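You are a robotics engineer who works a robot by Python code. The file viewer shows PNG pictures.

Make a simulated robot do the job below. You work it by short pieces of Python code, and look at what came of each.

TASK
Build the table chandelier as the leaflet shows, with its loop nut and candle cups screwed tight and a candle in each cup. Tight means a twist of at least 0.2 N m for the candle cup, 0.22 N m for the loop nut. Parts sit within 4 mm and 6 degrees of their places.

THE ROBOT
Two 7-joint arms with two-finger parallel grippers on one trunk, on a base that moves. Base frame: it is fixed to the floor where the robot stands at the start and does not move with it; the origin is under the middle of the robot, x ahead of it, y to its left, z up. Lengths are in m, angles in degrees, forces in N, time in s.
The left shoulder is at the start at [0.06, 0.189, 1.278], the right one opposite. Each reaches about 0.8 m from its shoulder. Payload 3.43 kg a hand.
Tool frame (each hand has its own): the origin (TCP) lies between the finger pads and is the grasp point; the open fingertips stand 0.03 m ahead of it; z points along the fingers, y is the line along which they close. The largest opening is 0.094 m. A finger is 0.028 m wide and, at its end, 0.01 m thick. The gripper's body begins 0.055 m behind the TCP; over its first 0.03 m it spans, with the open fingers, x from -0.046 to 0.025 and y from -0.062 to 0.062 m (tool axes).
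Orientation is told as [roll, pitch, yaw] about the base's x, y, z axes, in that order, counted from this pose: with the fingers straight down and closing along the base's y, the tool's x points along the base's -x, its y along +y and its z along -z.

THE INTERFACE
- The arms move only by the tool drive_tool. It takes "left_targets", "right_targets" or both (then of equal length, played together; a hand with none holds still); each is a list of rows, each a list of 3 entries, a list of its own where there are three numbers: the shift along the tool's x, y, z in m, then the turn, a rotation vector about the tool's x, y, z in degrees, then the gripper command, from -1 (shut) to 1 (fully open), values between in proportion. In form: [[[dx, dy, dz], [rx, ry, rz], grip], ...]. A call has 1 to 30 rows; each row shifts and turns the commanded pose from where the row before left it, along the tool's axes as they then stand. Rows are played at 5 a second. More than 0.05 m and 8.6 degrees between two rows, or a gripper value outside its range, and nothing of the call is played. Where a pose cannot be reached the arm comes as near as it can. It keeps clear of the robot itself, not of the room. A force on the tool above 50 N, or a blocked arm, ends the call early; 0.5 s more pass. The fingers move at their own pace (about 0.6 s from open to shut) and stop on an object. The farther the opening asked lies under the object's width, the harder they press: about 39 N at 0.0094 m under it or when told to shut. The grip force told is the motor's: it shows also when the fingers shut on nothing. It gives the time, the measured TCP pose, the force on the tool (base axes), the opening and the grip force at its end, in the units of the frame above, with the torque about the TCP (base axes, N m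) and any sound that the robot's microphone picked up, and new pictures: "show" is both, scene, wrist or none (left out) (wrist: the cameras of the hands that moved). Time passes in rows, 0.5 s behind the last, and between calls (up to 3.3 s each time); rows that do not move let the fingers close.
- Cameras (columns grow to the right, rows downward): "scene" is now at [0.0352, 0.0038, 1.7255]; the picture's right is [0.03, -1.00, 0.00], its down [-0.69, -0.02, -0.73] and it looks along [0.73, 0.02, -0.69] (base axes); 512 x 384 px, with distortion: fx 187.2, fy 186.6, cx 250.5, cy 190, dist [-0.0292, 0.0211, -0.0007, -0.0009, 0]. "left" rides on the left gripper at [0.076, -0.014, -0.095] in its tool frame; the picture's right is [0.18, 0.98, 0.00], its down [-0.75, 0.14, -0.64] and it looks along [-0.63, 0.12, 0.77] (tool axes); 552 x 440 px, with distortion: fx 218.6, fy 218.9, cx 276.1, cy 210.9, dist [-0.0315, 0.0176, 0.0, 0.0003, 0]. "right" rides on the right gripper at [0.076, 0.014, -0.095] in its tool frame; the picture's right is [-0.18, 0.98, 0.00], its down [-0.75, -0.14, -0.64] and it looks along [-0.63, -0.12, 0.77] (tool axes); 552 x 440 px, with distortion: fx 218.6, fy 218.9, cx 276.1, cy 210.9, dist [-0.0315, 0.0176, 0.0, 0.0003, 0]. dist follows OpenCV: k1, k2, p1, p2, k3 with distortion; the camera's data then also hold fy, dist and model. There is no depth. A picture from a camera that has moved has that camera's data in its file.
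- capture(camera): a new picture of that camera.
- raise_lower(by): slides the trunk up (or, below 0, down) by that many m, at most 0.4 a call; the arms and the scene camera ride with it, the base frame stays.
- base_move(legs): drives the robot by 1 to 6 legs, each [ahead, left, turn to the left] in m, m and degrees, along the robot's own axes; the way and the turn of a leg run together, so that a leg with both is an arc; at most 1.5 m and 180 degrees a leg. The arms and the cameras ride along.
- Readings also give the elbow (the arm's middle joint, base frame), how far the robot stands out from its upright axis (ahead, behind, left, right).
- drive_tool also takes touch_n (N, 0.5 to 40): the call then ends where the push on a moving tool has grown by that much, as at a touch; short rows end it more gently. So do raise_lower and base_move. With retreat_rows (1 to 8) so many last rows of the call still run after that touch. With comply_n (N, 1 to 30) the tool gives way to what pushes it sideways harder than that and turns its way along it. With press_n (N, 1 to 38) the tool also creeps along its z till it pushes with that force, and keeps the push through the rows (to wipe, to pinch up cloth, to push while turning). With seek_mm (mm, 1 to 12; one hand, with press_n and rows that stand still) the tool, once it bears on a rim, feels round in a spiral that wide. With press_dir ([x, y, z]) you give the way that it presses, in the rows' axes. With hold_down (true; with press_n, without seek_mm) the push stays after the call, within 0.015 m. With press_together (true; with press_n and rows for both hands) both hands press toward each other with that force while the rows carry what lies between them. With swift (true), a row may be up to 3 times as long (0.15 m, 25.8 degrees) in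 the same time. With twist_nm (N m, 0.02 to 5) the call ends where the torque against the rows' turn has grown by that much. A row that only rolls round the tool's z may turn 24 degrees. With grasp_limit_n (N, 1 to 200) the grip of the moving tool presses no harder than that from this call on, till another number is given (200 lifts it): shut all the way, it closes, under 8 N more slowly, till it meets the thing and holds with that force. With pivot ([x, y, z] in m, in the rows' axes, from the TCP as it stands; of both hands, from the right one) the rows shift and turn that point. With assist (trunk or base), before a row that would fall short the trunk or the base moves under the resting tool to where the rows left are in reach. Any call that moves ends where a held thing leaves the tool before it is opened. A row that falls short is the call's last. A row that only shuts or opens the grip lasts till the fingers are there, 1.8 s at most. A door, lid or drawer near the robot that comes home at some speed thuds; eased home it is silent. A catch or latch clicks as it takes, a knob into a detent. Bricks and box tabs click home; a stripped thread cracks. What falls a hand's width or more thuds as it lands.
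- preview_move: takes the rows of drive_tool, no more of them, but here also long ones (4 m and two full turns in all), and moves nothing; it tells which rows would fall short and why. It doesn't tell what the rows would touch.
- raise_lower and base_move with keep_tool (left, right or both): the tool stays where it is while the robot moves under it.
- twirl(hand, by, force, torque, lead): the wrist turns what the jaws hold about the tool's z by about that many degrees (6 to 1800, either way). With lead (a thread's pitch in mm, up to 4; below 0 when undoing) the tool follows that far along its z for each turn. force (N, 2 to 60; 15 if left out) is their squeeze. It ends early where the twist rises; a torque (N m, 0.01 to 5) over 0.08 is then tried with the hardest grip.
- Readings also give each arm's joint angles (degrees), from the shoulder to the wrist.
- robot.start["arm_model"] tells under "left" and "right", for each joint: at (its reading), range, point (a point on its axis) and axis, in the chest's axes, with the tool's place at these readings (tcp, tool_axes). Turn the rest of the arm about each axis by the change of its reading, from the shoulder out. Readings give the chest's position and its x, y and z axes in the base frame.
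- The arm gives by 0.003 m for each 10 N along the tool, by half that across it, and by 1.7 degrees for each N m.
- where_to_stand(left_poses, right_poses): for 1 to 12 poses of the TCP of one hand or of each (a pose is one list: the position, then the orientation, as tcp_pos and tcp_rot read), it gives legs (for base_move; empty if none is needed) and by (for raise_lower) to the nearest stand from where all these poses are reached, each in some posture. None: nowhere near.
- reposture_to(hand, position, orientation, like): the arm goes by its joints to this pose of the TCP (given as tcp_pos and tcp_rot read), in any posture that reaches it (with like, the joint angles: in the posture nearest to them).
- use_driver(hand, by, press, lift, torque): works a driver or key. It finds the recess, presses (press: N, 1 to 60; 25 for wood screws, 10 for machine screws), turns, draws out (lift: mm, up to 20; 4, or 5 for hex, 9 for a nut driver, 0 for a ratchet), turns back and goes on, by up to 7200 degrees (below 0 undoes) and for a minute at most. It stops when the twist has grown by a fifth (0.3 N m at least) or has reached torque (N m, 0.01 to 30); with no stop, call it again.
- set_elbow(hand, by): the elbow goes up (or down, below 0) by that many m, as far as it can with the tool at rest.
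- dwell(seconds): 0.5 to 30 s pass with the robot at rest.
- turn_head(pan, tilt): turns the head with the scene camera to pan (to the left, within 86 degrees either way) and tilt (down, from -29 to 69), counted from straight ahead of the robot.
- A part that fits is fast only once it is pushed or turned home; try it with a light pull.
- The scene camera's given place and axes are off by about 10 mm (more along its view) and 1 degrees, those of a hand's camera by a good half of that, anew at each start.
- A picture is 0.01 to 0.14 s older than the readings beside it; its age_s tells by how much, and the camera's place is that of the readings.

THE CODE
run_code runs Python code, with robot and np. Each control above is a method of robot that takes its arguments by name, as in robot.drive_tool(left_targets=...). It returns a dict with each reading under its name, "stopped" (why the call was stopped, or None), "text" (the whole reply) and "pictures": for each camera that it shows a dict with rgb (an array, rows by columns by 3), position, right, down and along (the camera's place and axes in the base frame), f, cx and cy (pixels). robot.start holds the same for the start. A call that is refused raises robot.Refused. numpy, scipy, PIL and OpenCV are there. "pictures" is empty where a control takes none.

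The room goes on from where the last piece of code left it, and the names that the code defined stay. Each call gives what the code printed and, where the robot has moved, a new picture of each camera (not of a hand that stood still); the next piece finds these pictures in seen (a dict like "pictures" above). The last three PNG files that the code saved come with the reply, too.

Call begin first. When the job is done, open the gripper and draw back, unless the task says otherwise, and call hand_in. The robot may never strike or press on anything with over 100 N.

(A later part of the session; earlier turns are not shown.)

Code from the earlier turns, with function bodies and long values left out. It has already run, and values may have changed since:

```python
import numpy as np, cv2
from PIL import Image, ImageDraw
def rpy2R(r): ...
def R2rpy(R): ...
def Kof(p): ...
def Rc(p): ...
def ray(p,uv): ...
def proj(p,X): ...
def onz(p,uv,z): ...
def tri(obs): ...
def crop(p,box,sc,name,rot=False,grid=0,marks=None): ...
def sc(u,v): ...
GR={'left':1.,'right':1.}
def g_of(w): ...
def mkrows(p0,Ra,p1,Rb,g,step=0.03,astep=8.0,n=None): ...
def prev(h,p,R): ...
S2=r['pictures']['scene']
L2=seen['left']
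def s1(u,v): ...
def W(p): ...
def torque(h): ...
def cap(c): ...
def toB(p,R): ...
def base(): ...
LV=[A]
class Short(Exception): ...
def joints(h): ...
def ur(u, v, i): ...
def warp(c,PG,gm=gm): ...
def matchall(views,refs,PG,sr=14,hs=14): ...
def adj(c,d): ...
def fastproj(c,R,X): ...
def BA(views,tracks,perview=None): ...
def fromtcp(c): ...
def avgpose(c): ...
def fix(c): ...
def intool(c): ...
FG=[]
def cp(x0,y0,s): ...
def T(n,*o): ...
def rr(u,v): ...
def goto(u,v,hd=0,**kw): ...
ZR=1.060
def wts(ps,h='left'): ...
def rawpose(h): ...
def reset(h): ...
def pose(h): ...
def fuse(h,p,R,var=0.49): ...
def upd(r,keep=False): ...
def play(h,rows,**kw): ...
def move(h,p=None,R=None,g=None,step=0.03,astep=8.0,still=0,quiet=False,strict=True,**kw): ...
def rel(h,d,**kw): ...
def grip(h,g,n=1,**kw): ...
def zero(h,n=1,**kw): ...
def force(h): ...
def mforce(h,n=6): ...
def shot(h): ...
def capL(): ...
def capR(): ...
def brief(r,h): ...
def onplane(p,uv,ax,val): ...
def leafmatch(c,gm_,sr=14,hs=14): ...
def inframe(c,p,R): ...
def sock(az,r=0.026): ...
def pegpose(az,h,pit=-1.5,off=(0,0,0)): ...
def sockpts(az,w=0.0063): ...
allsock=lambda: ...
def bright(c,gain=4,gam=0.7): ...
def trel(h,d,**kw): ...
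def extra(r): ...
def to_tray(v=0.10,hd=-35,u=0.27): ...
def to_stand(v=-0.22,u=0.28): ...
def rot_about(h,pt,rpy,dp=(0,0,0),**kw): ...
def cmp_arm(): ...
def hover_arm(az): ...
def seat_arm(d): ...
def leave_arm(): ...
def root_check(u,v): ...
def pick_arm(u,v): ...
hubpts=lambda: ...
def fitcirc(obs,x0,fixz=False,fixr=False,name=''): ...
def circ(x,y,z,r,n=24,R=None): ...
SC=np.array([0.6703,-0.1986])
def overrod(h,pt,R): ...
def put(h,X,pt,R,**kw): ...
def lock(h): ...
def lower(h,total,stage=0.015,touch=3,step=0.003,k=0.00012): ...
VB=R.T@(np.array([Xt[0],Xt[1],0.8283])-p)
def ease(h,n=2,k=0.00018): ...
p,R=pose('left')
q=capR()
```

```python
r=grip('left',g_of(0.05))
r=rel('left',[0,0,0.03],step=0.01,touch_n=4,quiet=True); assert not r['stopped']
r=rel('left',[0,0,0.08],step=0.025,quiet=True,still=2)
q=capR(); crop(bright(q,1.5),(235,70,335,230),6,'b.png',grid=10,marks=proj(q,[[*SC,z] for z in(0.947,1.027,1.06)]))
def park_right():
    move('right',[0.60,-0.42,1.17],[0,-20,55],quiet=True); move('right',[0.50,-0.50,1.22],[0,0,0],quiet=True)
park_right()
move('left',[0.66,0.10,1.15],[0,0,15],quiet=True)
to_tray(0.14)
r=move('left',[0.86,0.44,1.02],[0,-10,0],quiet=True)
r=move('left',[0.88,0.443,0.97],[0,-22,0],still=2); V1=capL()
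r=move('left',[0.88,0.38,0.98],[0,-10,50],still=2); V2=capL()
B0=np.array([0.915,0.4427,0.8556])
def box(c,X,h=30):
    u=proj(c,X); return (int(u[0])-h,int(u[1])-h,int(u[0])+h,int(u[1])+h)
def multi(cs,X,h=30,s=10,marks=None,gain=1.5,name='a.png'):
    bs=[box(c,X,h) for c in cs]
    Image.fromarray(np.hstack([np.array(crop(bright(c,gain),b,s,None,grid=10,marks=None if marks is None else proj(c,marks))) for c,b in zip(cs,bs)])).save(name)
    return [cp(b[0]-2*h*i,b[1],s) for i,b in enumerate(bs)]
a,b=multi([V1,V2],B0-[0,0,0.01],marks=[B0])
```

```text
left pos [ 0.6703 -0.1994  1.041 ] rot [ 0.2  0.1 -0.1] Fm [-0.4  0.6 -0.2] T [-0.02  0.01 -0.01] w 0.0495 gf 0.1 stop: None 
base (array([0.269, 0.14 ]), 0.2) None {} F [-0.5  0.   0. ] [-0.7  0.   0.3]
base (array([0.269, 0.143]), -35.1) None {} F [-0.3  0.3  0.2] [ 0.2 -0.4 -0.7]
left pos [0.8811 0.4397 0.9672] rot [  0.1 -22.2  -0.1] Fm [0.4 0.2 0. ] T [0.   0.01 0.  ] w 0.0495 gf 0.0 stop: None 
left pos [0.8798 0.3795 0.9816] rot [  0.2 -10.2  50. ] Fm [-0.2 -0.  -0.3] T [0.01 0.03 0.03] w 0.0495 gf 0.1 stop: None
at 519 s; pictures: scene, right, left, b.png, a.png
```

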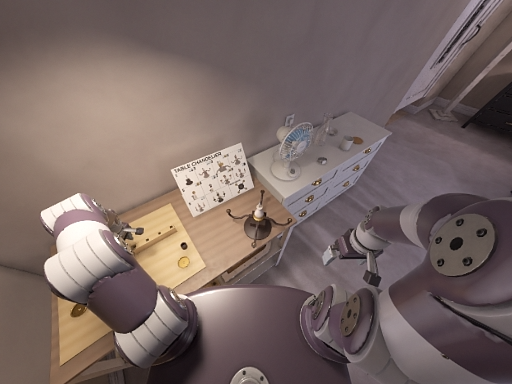

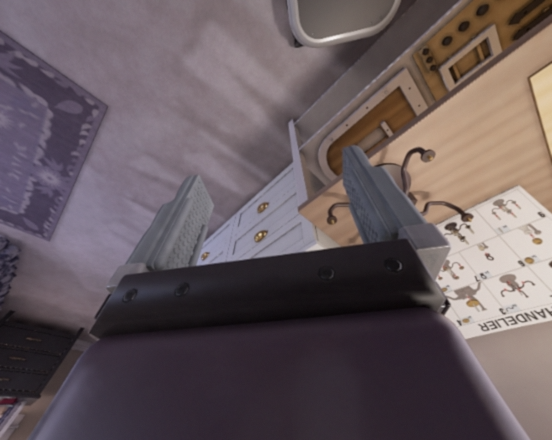

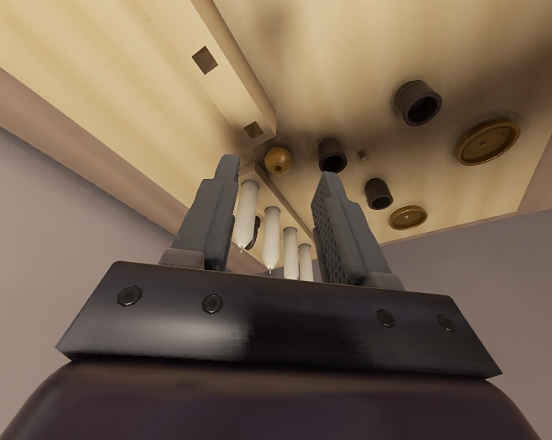

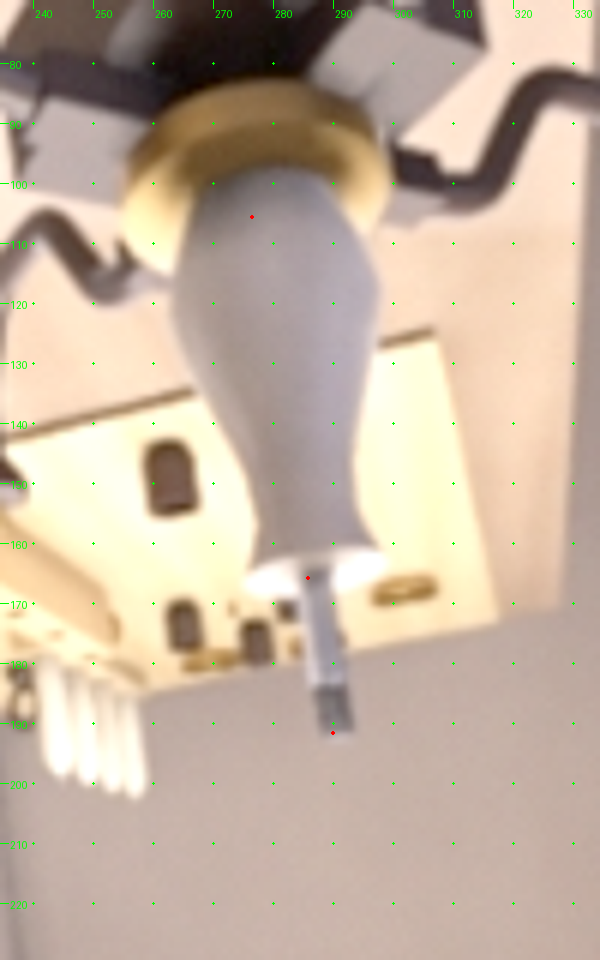

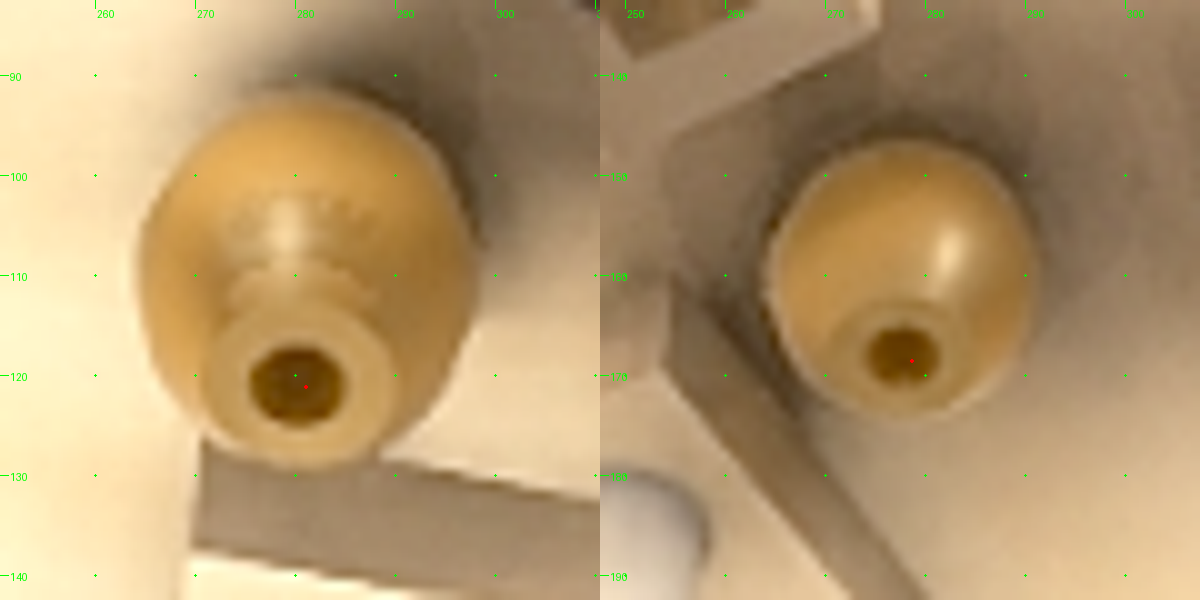

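```python
Bt=T('ball top',(V1,a(297,385)),(V2,b(903,356))); Bc=T('ball c',(V1,a(307,275)),(V2,b(902,279)))
RB=rpy2R([0,-22,0]); GB=np.array([0.004,0,0.023]); Bm=np.array([Bt[0],Bt[1],0.8415])
r=move('left',[0.89,0.442,0.98],RB,g=g_of(0.043),quiet=True)
r=put('left',Bm+[-0.01,0,0.035],GB,RB,step=0.015,still=2,touch_n=3); c=capL()
Bt2=None
a,=multi([c],Bm,marks=[Bt],s=14)
```

```text
ball top [0.9157 0.442  0.8549] [[0.0, 0.1], [0.0, -0.1]]
ball c [0.9162 0.4423 0.8393] [[0.1, 0.5], [0.2, -0.4]]
left pos [0.9001 0.4421 0.8982] rot [  0.  -21.9  -0. ] Fm [ 0.2 -0.  -0. ] T [ 0.02  0.   -0.02] w 0.0426 gf 0.0 stop: None
at 525 s; pictures: scene, left, a.png
```

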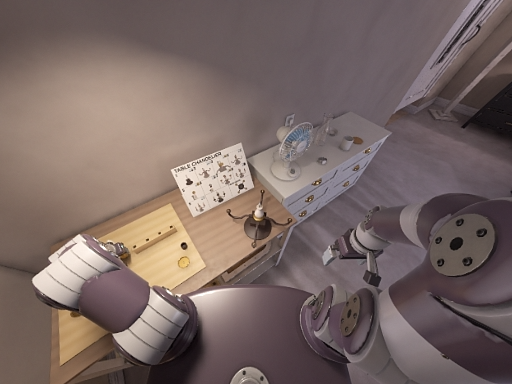

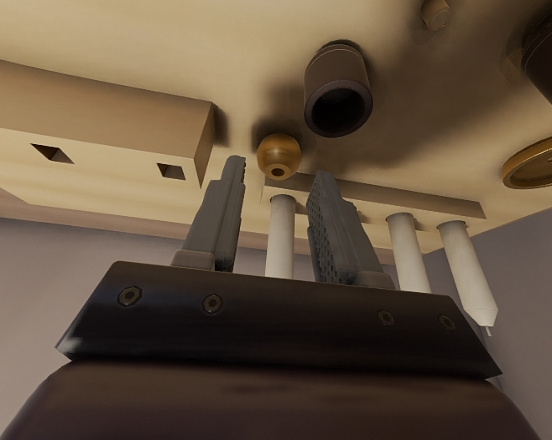

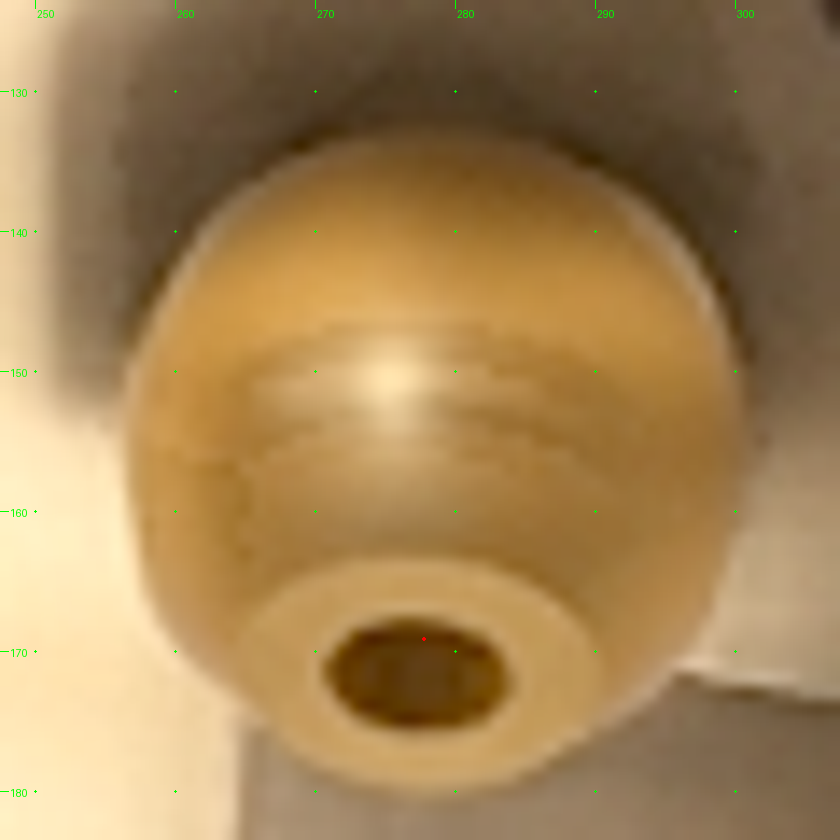

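```python
a1,b1=[cp(bx[0]-60*i,bx[1],10) for i,bx in enumerate([box(k,B0-[0,0,0.01]) for k in(V1,V2)])]
Bt=T('ball top',(V1,a1(297,385)),(V2,b1(903,356)),(c,a(417,675)))
print([onz(c,a(417,675),z) for z in(0.854,0.855,0.856,0.857)])
Bm=np.array([Bt[0]+0.0005,Bt[1],0.842])
r=put('left',Bm,GB,RB,step=0.006,still=2,touch_n=3); c0=capL()
r=grip('left',-1,grasp_limit_n=22); r=zero('left',3); brief(r,'left'); c1=capL()
r=rel('left',[0,0,0.02],step=0.004,touch_n=6,still=4); c2=capL()
Image.fromarray(np.hstack([np.array(crop(bright(k,1.5),(245,145,315,215),7,None,grid=10)) for k in(c0,c1,c2)])).save('a.png')
```

```text
ball top [0.9153 0.4416 0.8563] [[-0.4, 0.8], [0.2, 0.4], [-0.1, -1.3]]
[array([0.9196, 0.4423, 0.854 ]), array([0.9184, 0.4422, 0.855 ]), array([0.9171, 0.442 , 0.856 ]), array([0.9159, 0.4418, 0.857 ])]
left pos [0.9111 0.4417 0.8654] rot [  0.  -21.9  -0. ] Fm [-0.3  0.4 -0.7] T [-0.01  0.   -0.03] w 0.0426 gf 0.0 stop: None 
left pos [0.9111 0.4419 0.8659] rot [  0.  -21.9   0. ] Fm [-0.3  0.1 -0.1] T [-0.01  0.01  0.02] w 0.0319 gf 19.4 stop: None 
left pos [0.911  0.4419 0.8662] rot [  0. -22.   0.] Fm [ 0.2 -0.1  0.2] T [-0.01  0.01  0.03] w 0.0319 gf 19.0 stop: None 
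left pos [0.9115 0.4422 0.8864] rot [ -0.  -22.    0.1] Fm [ 0.  -0.1 -1.4] T [-0.01  0.   -0.01] w 0.0319 gf 19.3 stop: None
at 531 s; pictures: scene, left, a.png
```

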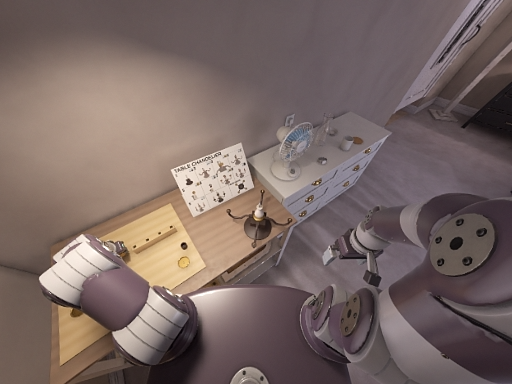

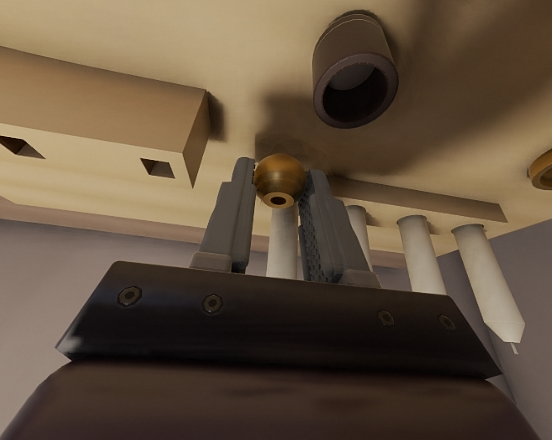

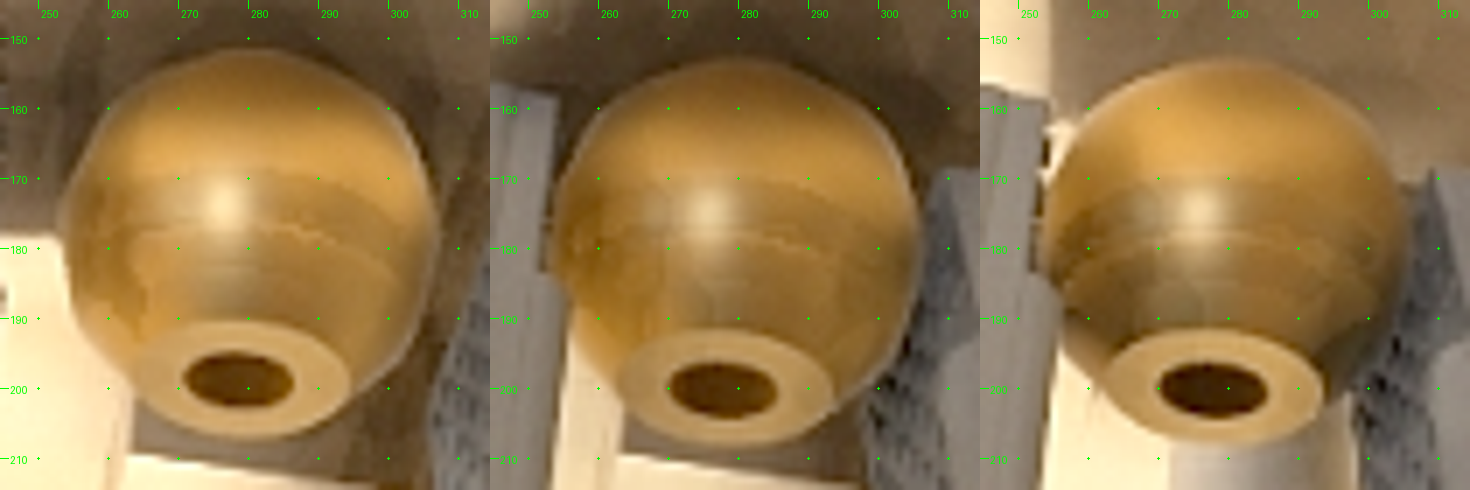

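```python
Xt=onz(c1,(277.9,200.2),0.8563); p,R=c1['tcp']; BB=R.T@(np.array([Xt[0],Xt[1],0.8283])-p); BT=R.T@(Xt-p); RBb=R.copy(); print(Xt,BB)
r=rel('left',[-0.03,0,0.10],step=0.02,quiet=True)
r=move('left',[0.76,0.18,1.16],[0,-22,-20],quiet=True)
to_stand()
def right_watch(z=1.09):
    move('right',[0.62,-0.42,1.15],[0,-20,60],quiet=True)
    move('right',[0.665,-0.34,z],[0,-45,85],still=2,quiet=True)
right_watch(); reset('left')
r=put('left',[SC[0],SC[1],ZR+0.05],BB,RBb,quiet=True); capL(); joints('left')
r=put('left',[SC[0],SC[1],ZR+0.008],BB,RBb,step=0.01,touch_n=3,still=3); c=capL(); q=capR()
p,R=pose('left')
a,b=multi([c,q],p+R@BB,h=35,s=10,marks=[p+R@BB,p+R@BT,p+R@BB-[0,0,0.008],p+R@BB-[0,0,0.03]])
```

```text
[0.9146 0.4417 0.8563] [ 0.011  -0.0004  0.0366]
base (array([0.266, 0.128]), -1.1) None {} F [ 0.  -0.3 -1.3] [-0.1  0.3  0. ]
base (array([ 0.292, -0.235]), 0.6) None {} F [-0.8  1.2 -1.8] [ 0.4 -0.3 -1. ]
[-33.1, 27.0, -2.1, 137.4, 84.6, -11.5, -53.8] elbow [ 0.49  -0.135  1.585] chest z 1.3152
left pos [ 0.6671 -0.198   1.1061] rot [  0.  -22.    0.1] Fm [-0.   0.1 -1.3] T [ 0.02  0.03 -0.01] w 0.0319 gf 18.9 stop: None
at 551 s; pictures: scene, right, left, a.png
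```

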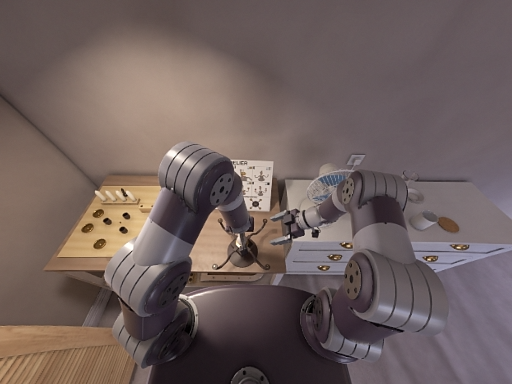

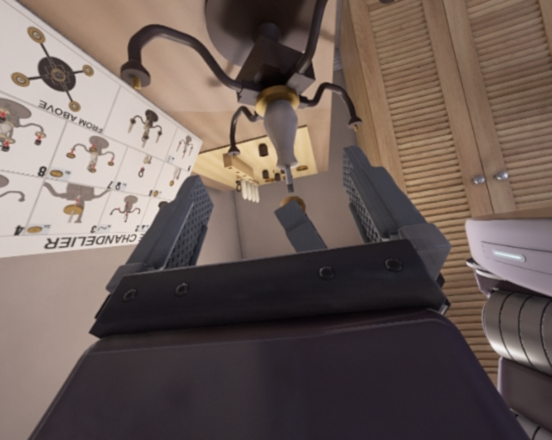

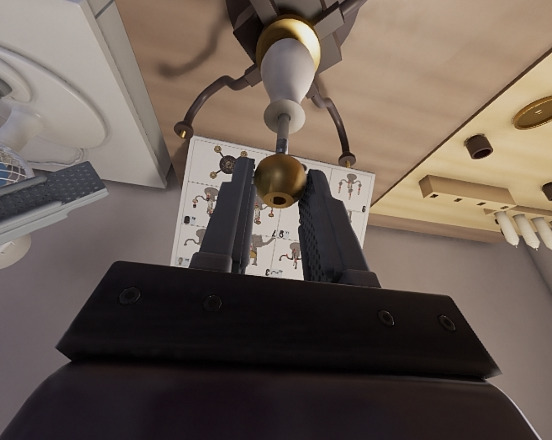

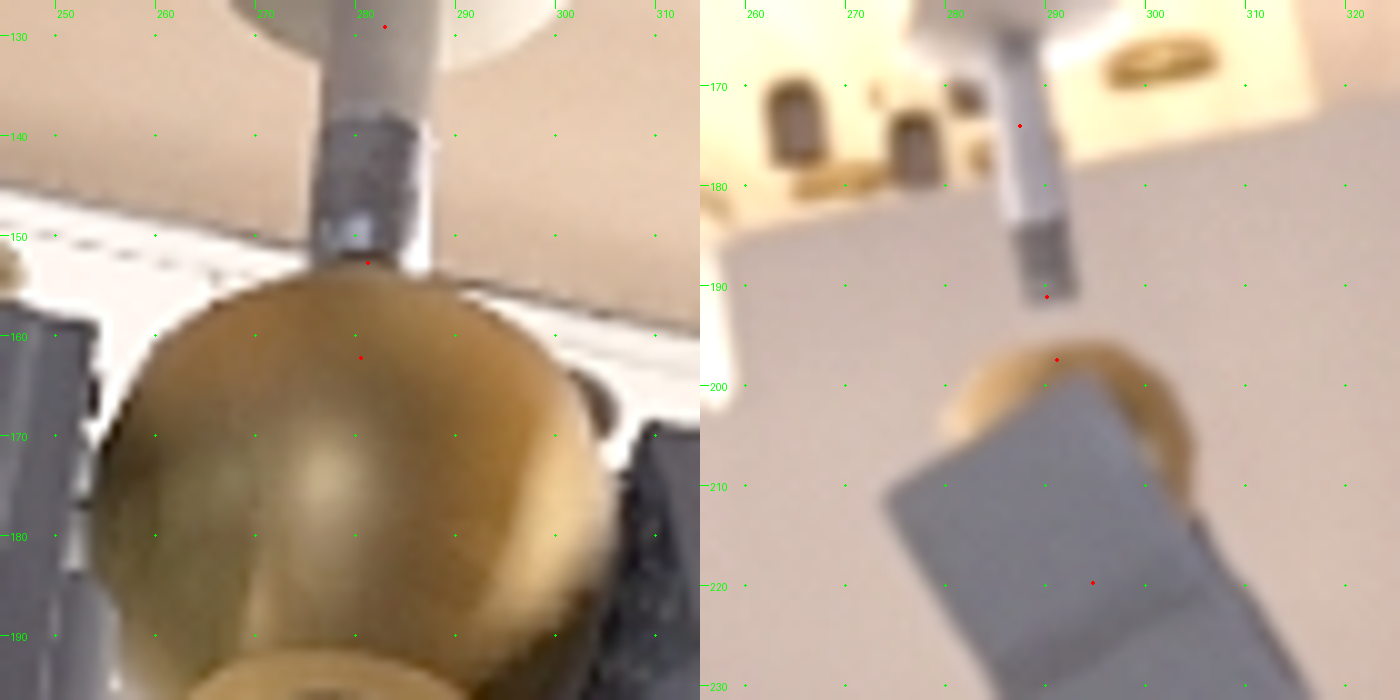

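```python
r=rel('left',[-0.0004,-0.0006,-0.003],still=2,quiet=True)
r=lower('left',0.042,stage=0.011,k=0.0002,step=0.002)
p,R=pose('left'); print('ball bottom',p+R@BB); c=capL(); q=capR()
a,b=multi([c,q],p+R@BB,h=45,s=8)
```

```text
left pos [ 0.6649 -0.1995  1.0976] rot [  0.1 -22.2   0.1] F [-0.4  0.3 -0.4] T [-0.    0.02  0.  ] w 0.0321 gf 18.7 stop: stopped in row 4 (left hand): the force on the tool changed by as much as was asked; the commanded pose now lies on the row's line, as far along as the tool got 
ball bottom [ 0.6686 -0.1998  1.0595]
at 553 s; pictures: scene, left, a.png
```

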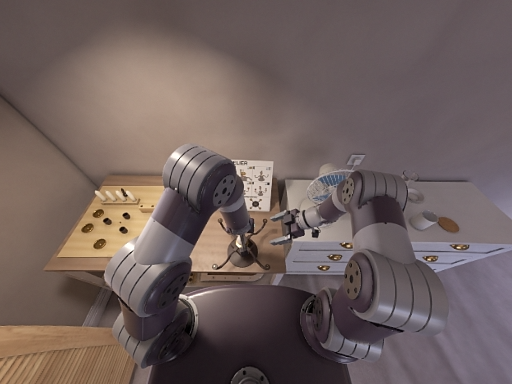

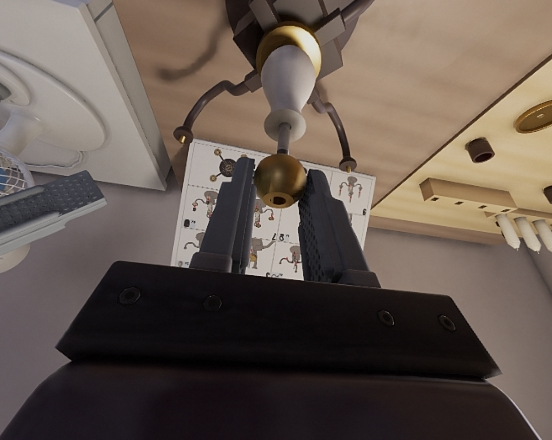

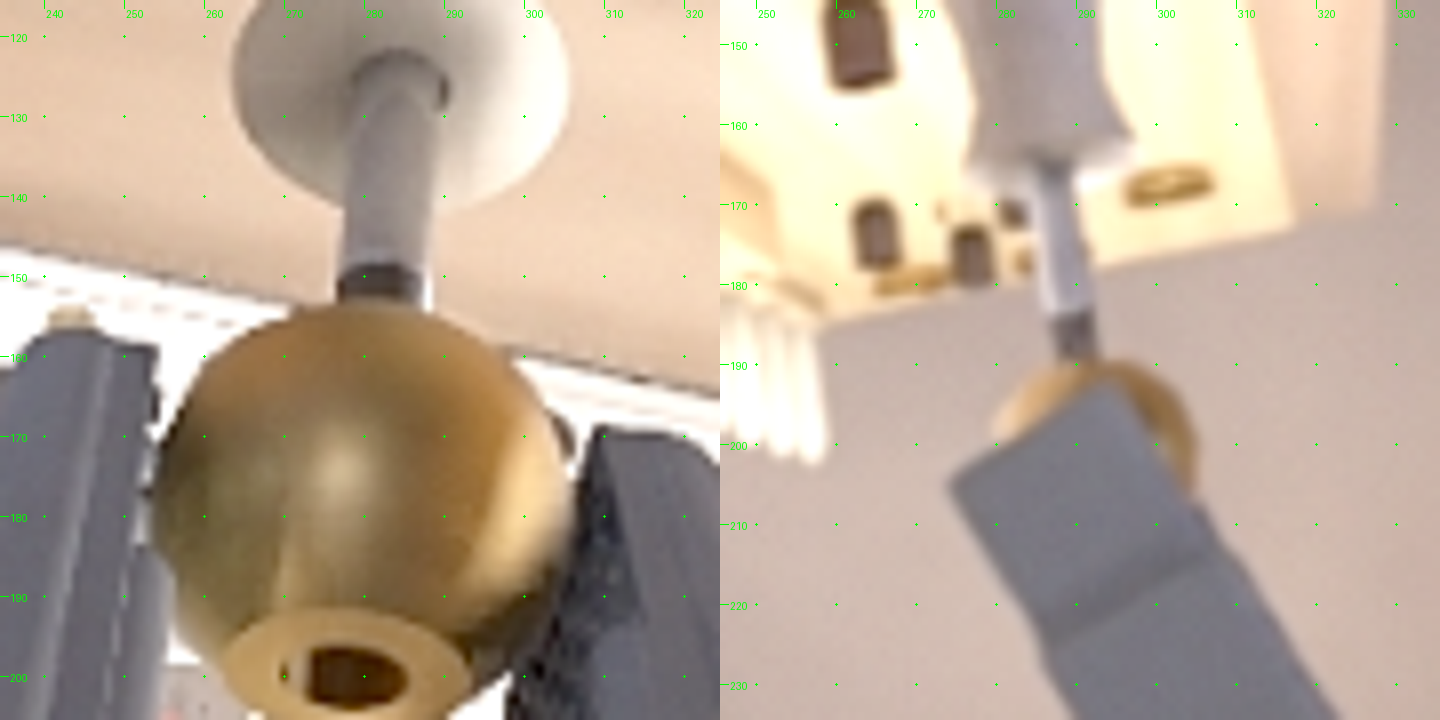

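```python
r=rel('left',[0.0011,0.0002,0.0008],still=3,quiet=True); q0=capR()
r=lower('left',0.038,stage=0.010,k=0.0002,step=0.002)
p,R=pose('left'); print('ball bottom',p+R@BB); c=capL(); q=capR()
a,b,_=multi([c,q0,q],p+R@BB,h=35,s=7)
```

```text
left pos [ 0.6676 -0.1991  1.0979] rot [  0.2 -22.1   0.1] F [ 0.2  0.  -1.7] T [-0.01  0.    0.01] w 0.0317 gf 23.0 stop: stopped in row 3 (left hand): the force on the tool changed by as much as was asked; the commanded pose now lies on the row's line, as far along as the tool got 
ball bottom [ 0.6713 -0.1994  1.0598]
at 555 s; pictures: scene, a.png
```

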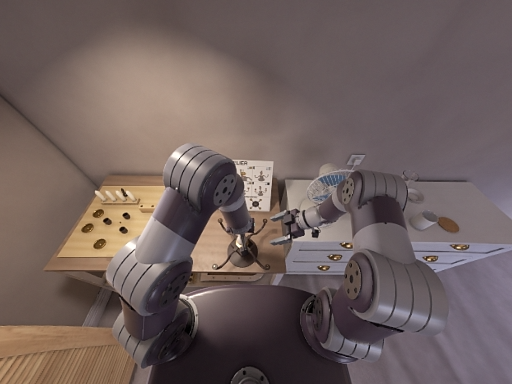

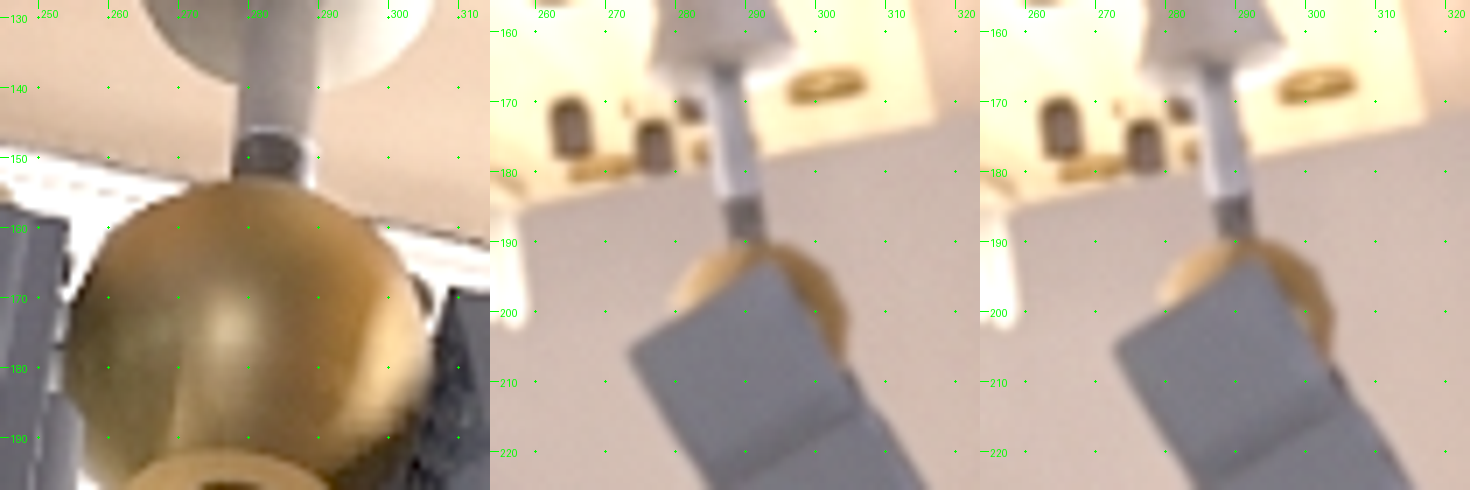

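```python
r=rel('left',[-0.0004,0.001,0.0025],still=4); c=capL(); q=capR()
p,R=pose('left')
a,b=multi([c,q],p+R@BB,h=24,s=15,marks=[p+R@BB,p+R@BB-[0,0,0.008],p+R@BB-[0,0,0.02]])
```

```text
left pos [ 0.6672 -0.1986  1.1004] rot [  0.2 -22.1   0.1] Fm [ 0.1  0.2 -1.1] T [ 0.03 -0.02  0.  ] w 0.0317 gf 22.6 stop: None
at 556 s; pictures: scene, a.png
```

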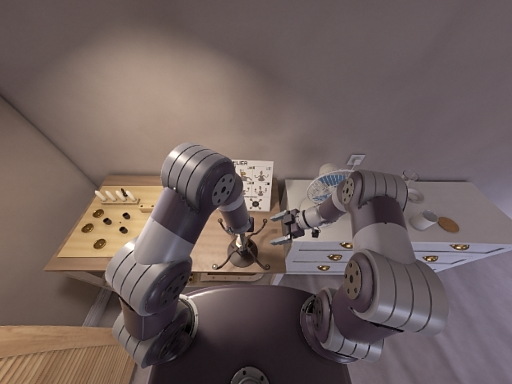

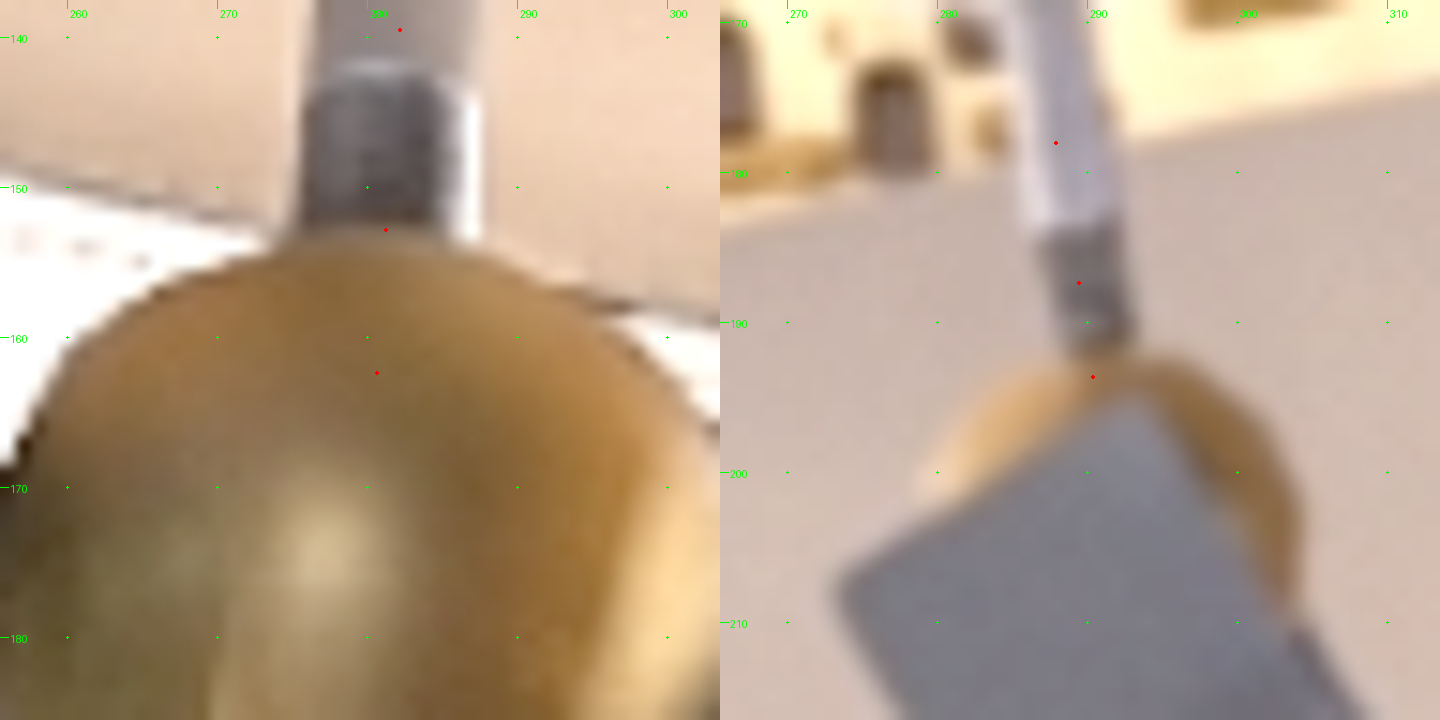

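```python
r=rel('left',[-0.001,0,0],still=4,quiet=True); q0=capR(); c0=capL()
r=lower('left',0.038,stage=0.008,k=0.0002,step=0.001,touch=4)
p,R=pose('left'); print('ball bottom',p+R@BB); c=capL(); q=capR()
a,b,_,_=multi([c0,q0,c,q],np.array([*SC,1.058]),h=24,s=9)
```

```text
left pos [ 0.6668 -0.1984  1.0927] rot [  0.2 -22.1   0.1] Fm [ 1.3 -1.  -1.2] T [-0.02 -0.02  0.05] w 0.0309 gf 21.0 stop: None 
left pos [ 0.6669 -0.1988  1.0851] rot [  0.2 -22.1   0.1] Fm [ 0.3 -0.2 -1.5] T [0.   0.04 0.02] w 0.0309 gf 20.8 stop: None 
left pos [ 0.6674 -0.198   1.0787] rot [  0.2 -22.1   0.1] F [-1.4 -1.8 -1.4] T [-0.01  0.02  0.  ] w 0.0309 gf 21.2 stop: stopped in row 10 (left hand): the force on the tool changed by as much as was asked; the commanded pose now lies on the row's line, as far along as the tool got 
ball bottom [ 0.6711 -0.1983  1.0406]
at 565 s; pictures: scene, left, a.png
```

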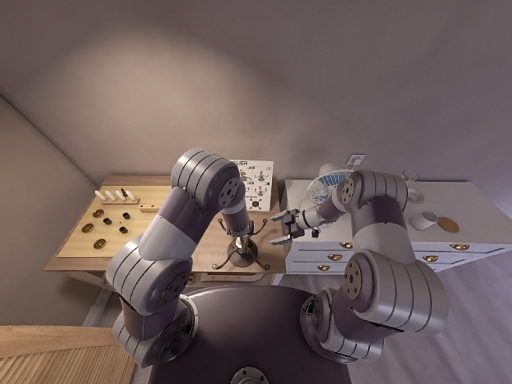

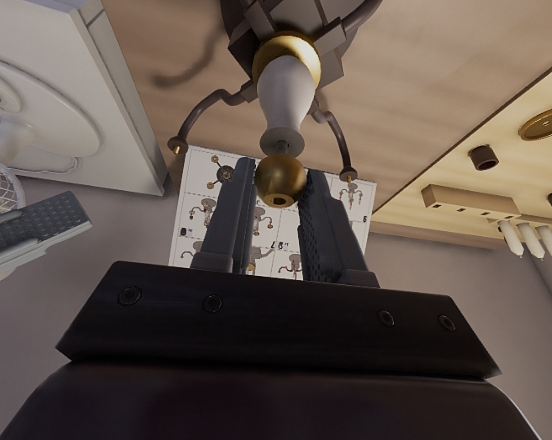

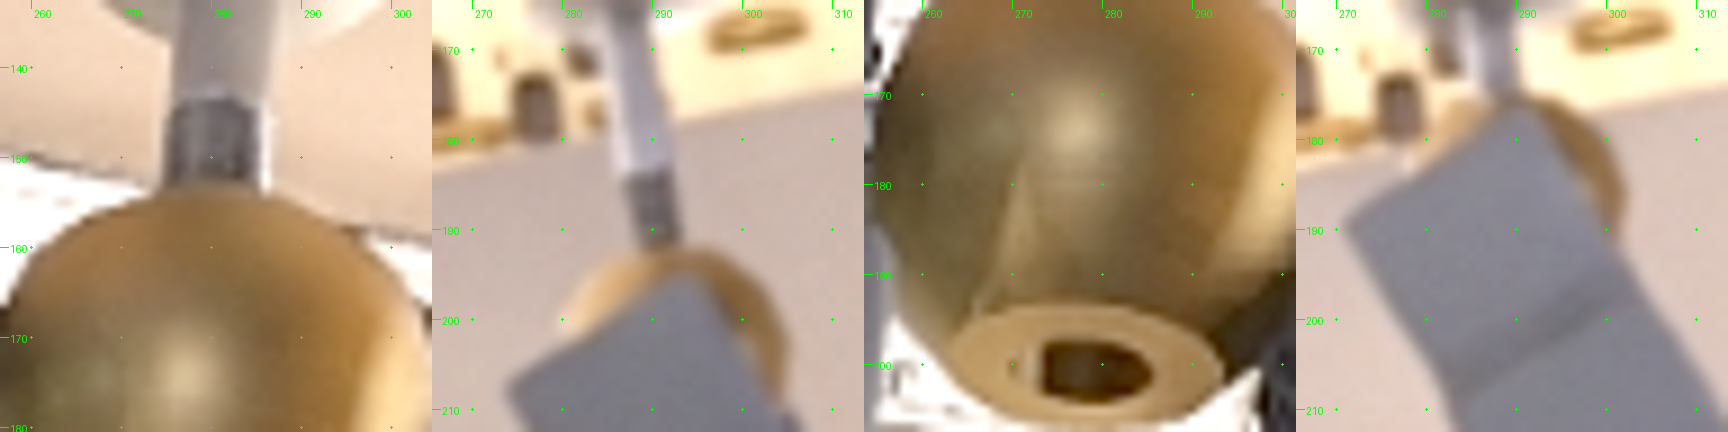

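```python
ease('left',3)
r=lower('left',0.02,stage=0.006,k=0.0002,step=0.0015,touch=3.5)
p,R=pose('left'); print('ball bottom',p+R@BB); c=capL(); q=capR()
a,b=multi([c,q],np.array([*SC,1.04]),h=35,s=10)
```

```text
eased [-0.4  0.1 -1.4]
left pos [ 0.667  -0.1987  1.0727] rot [  0.2 -22.1   0.1] Fm [-1.  -0.4 -0.6] T [ 0.01  0.03 -0.02] w 0.0309 gf 20.7 stop: None 
left pos [ 0.6667 -0.1988  1.0668] rot [  0.2 -22.1   0.1] Fm [ 2.4 -0.2 -1. ] T [ 0.   -0.06  0.  ] w 0.0309 gf 21.4 stop: None 
left pos [ 0.6686 -0.1986  1.0656] rot [  0.2 -22.1   0.1] F [-0.9 -0.7 -0.7] T [0.01 0.02 0.  ] w 0.0309 gf 20.5 stop: stopped in row 5 (left hand): the force on the tool changed by as much as was asked; the commanded pose now lies on the row's line, as far along as the tool got 
ball bottom [ 0.6723 -0.1989  1.0275]
at 573 s; pictures: scene, left, a.png
```

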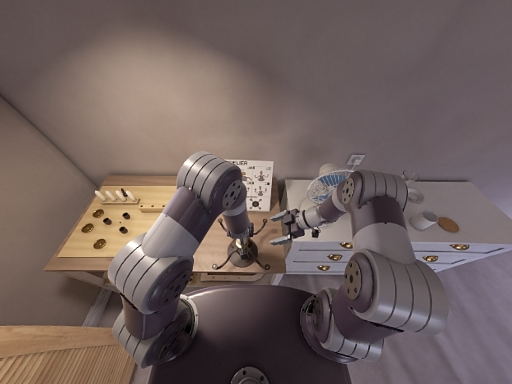

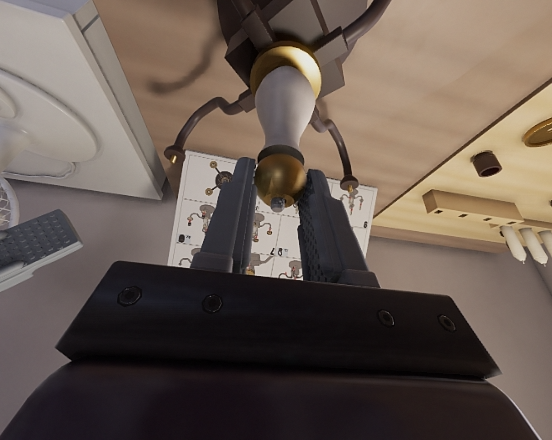

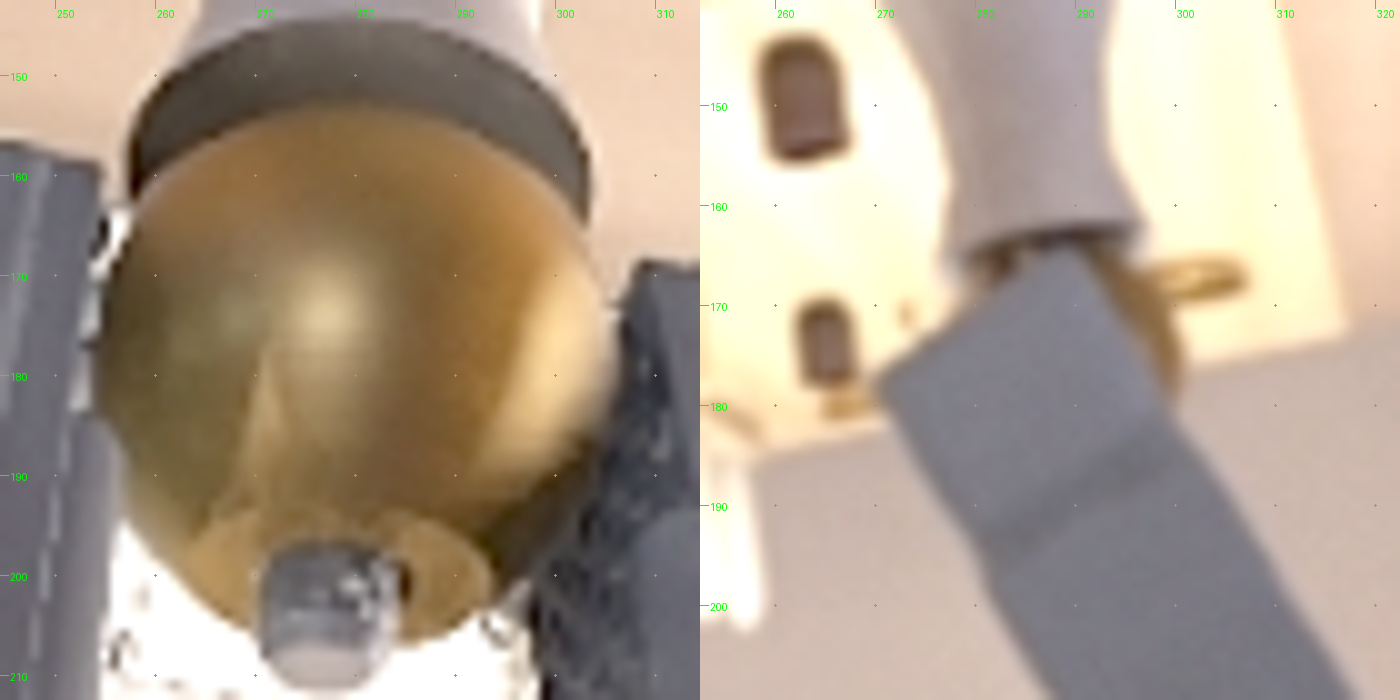

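```python
r=grip('left',g_of(0.05))
r=rel('left',[-0.008,0,0.03],step=0.01,touch_n=4,quiet=True,still=2); assert not r['stopped']
c=capL(); q=capR()
a,b=multi([c,q],np.array([*SC,1.05]),h=25,s=14,marks=[[*SC,z] for z in(1.027,1.055,1.06)])
r=rel('left',[-0.01,0,0.06],step=0.025,quiet=True)
```

```text
left pos [ 0.668  -0.1984  1.0652] rot [  0.1 -22.1   0.2] Fm [-0.  -0.1 -0.2] T [0.02 0.02 0.03] w 0.0503 gf 0.1 stop: None
at 577 s; pictures: scene, left, a.png
```

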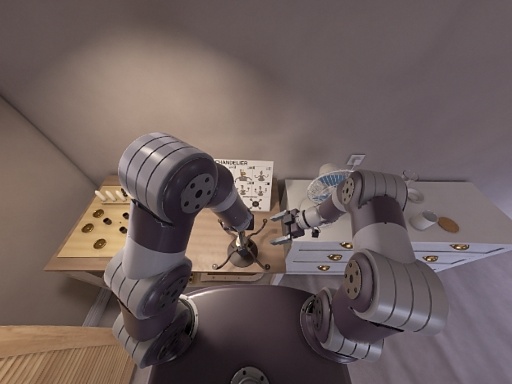

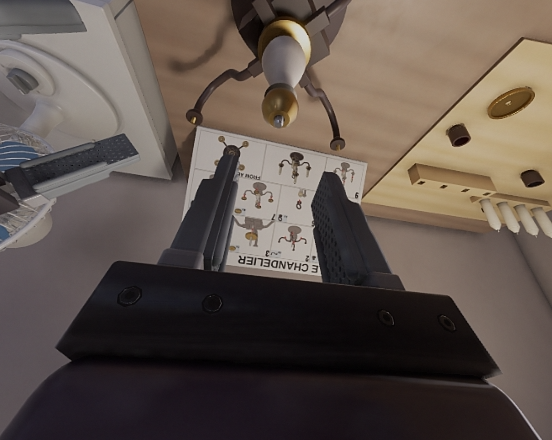

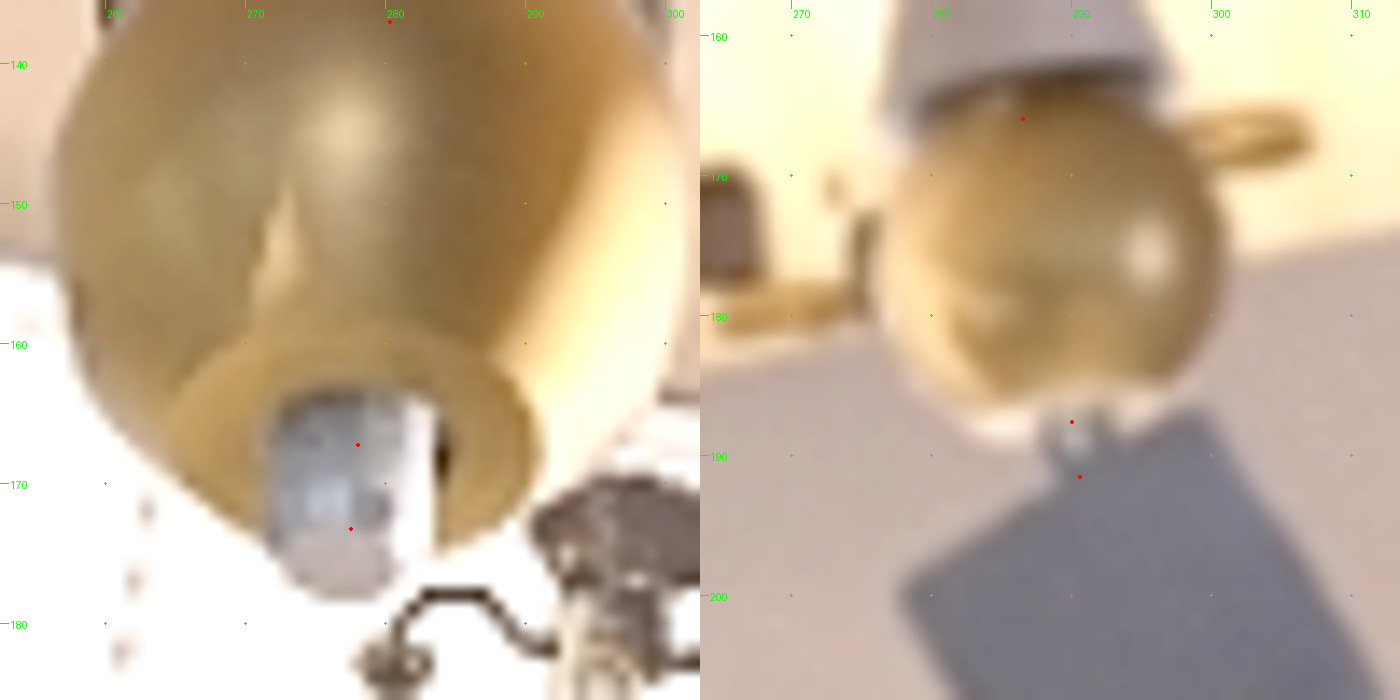

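```python
T('knob1',(q,(480,180)),(W(S2),(213,323)));T('knob2',(q,(504,177)),(W(S2),(193,331)))
print(onz(W(L2),(328,37),0), onz(fix(LV[0]) if False else FG[0],(420,0),0))
park_right()
move('left',[0.66,0.10,1.15],[0,0,15],quiet=True,g=1)
goto(0.27,0.12,0)
r=move('left',[0.58,0.30,1.10],[0,0,100],still=2); c=capL(); crop(c,(0,0,552,300),2.5,'a.png',grid=20)
```

```text
knob1 [0.0431 0.4965 1.0298] [[-2.3, 0.8], [-1.3, 1.7]]
knob2 [-0.0309  0.4941  1.0334] [[-2.5, 0.7], [-1.4, 1.8]]
[0.3597 0.5331 0.    ] [0.4183 0.7562 0.    ]
left pos [ 0.6528 -0.0395  1.148 ] rot [  0.2 -11.    8.3] F [-0.5  0.5  1. ] T [-0.02  0.01  0.01] w 0.094 gf 0.1 stop: None {'left hand out of reach, approached as far as the arm can': 'row 6 (row 6: joint 4, 5 at its end (1 is at the shoulder); short by 0.022 m and 2.0 degrees)'}
Traceback (most recent call last):
  File "code91", line 5, in <module>
    move('left',[0.66,0.10,1.15],[0,0,15],quiet=True,g=1)
    ~~~~^^^^^^^^^^^^^^^^^^^^^^^^^^^^^^^^^^^^^^^^^^^^^^^^^
Short: None
at 583 s; pictures: scene, right, left
```

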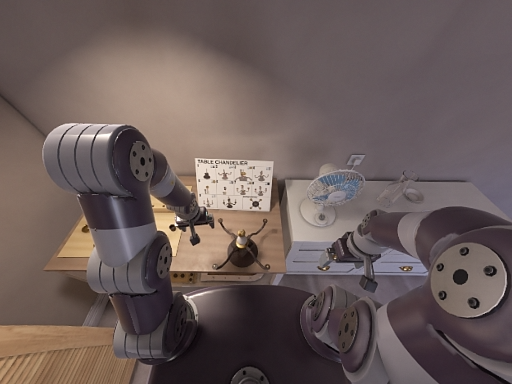

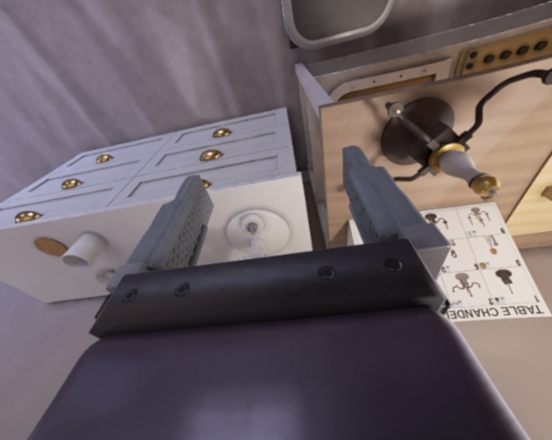

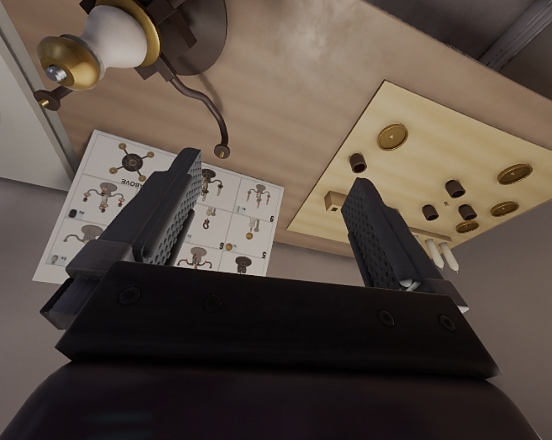

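```python
joints('left')
goto(0.27,0.02,0)
def normal(p=(0.68,0.24,1.17),yaw=0):
    pp,o=toB(p,[0,0,yaw]); r=upd(robot.reposture_to(hand='left',position=pp,orientation=o,like=[0,30,10,110,0,30,0])); brief(r,'left'); joints('left')
normal()
GR['left']=1
r=robot.where_to_stand(left_poses=[sum(toB([1.0227,0.543,0.887],[0,0,0]),[])]); print(r['text'])
r=robot.where_to_stand(left_poses=[sum(toB([1.02,0.543,0.887],[0,-11,0]),[])]); print(r['text'])
```

```text
[-0.7, 27.7, -10.1, 145.6, 163.4, -6.2, -155.1] elbow [ 0.501 -0.044  1.598] chest z 1.3156
base (array([0.269, 0.018]), -0.2) None {} F [ 0.2 -0.5  0.2] [ 0.7 -0.1 -0.5]
left pos [0.68   0.2412 1.1695] rot [-0.2  0.   0.2] F [-0.3 -0.4  0. ] T [ 0.03 -0.01  0.03] w 0.094 gf 0.1 stop: None 
[5.9, 34.2, -13.2, 126.1, 0.3, 33.0, -6.3] elbow [0.509 0.222 1.583] chest z 1.316
legs: None
by: None
legs: None
by: None
at 589 s; pictures: scene, right, left
```

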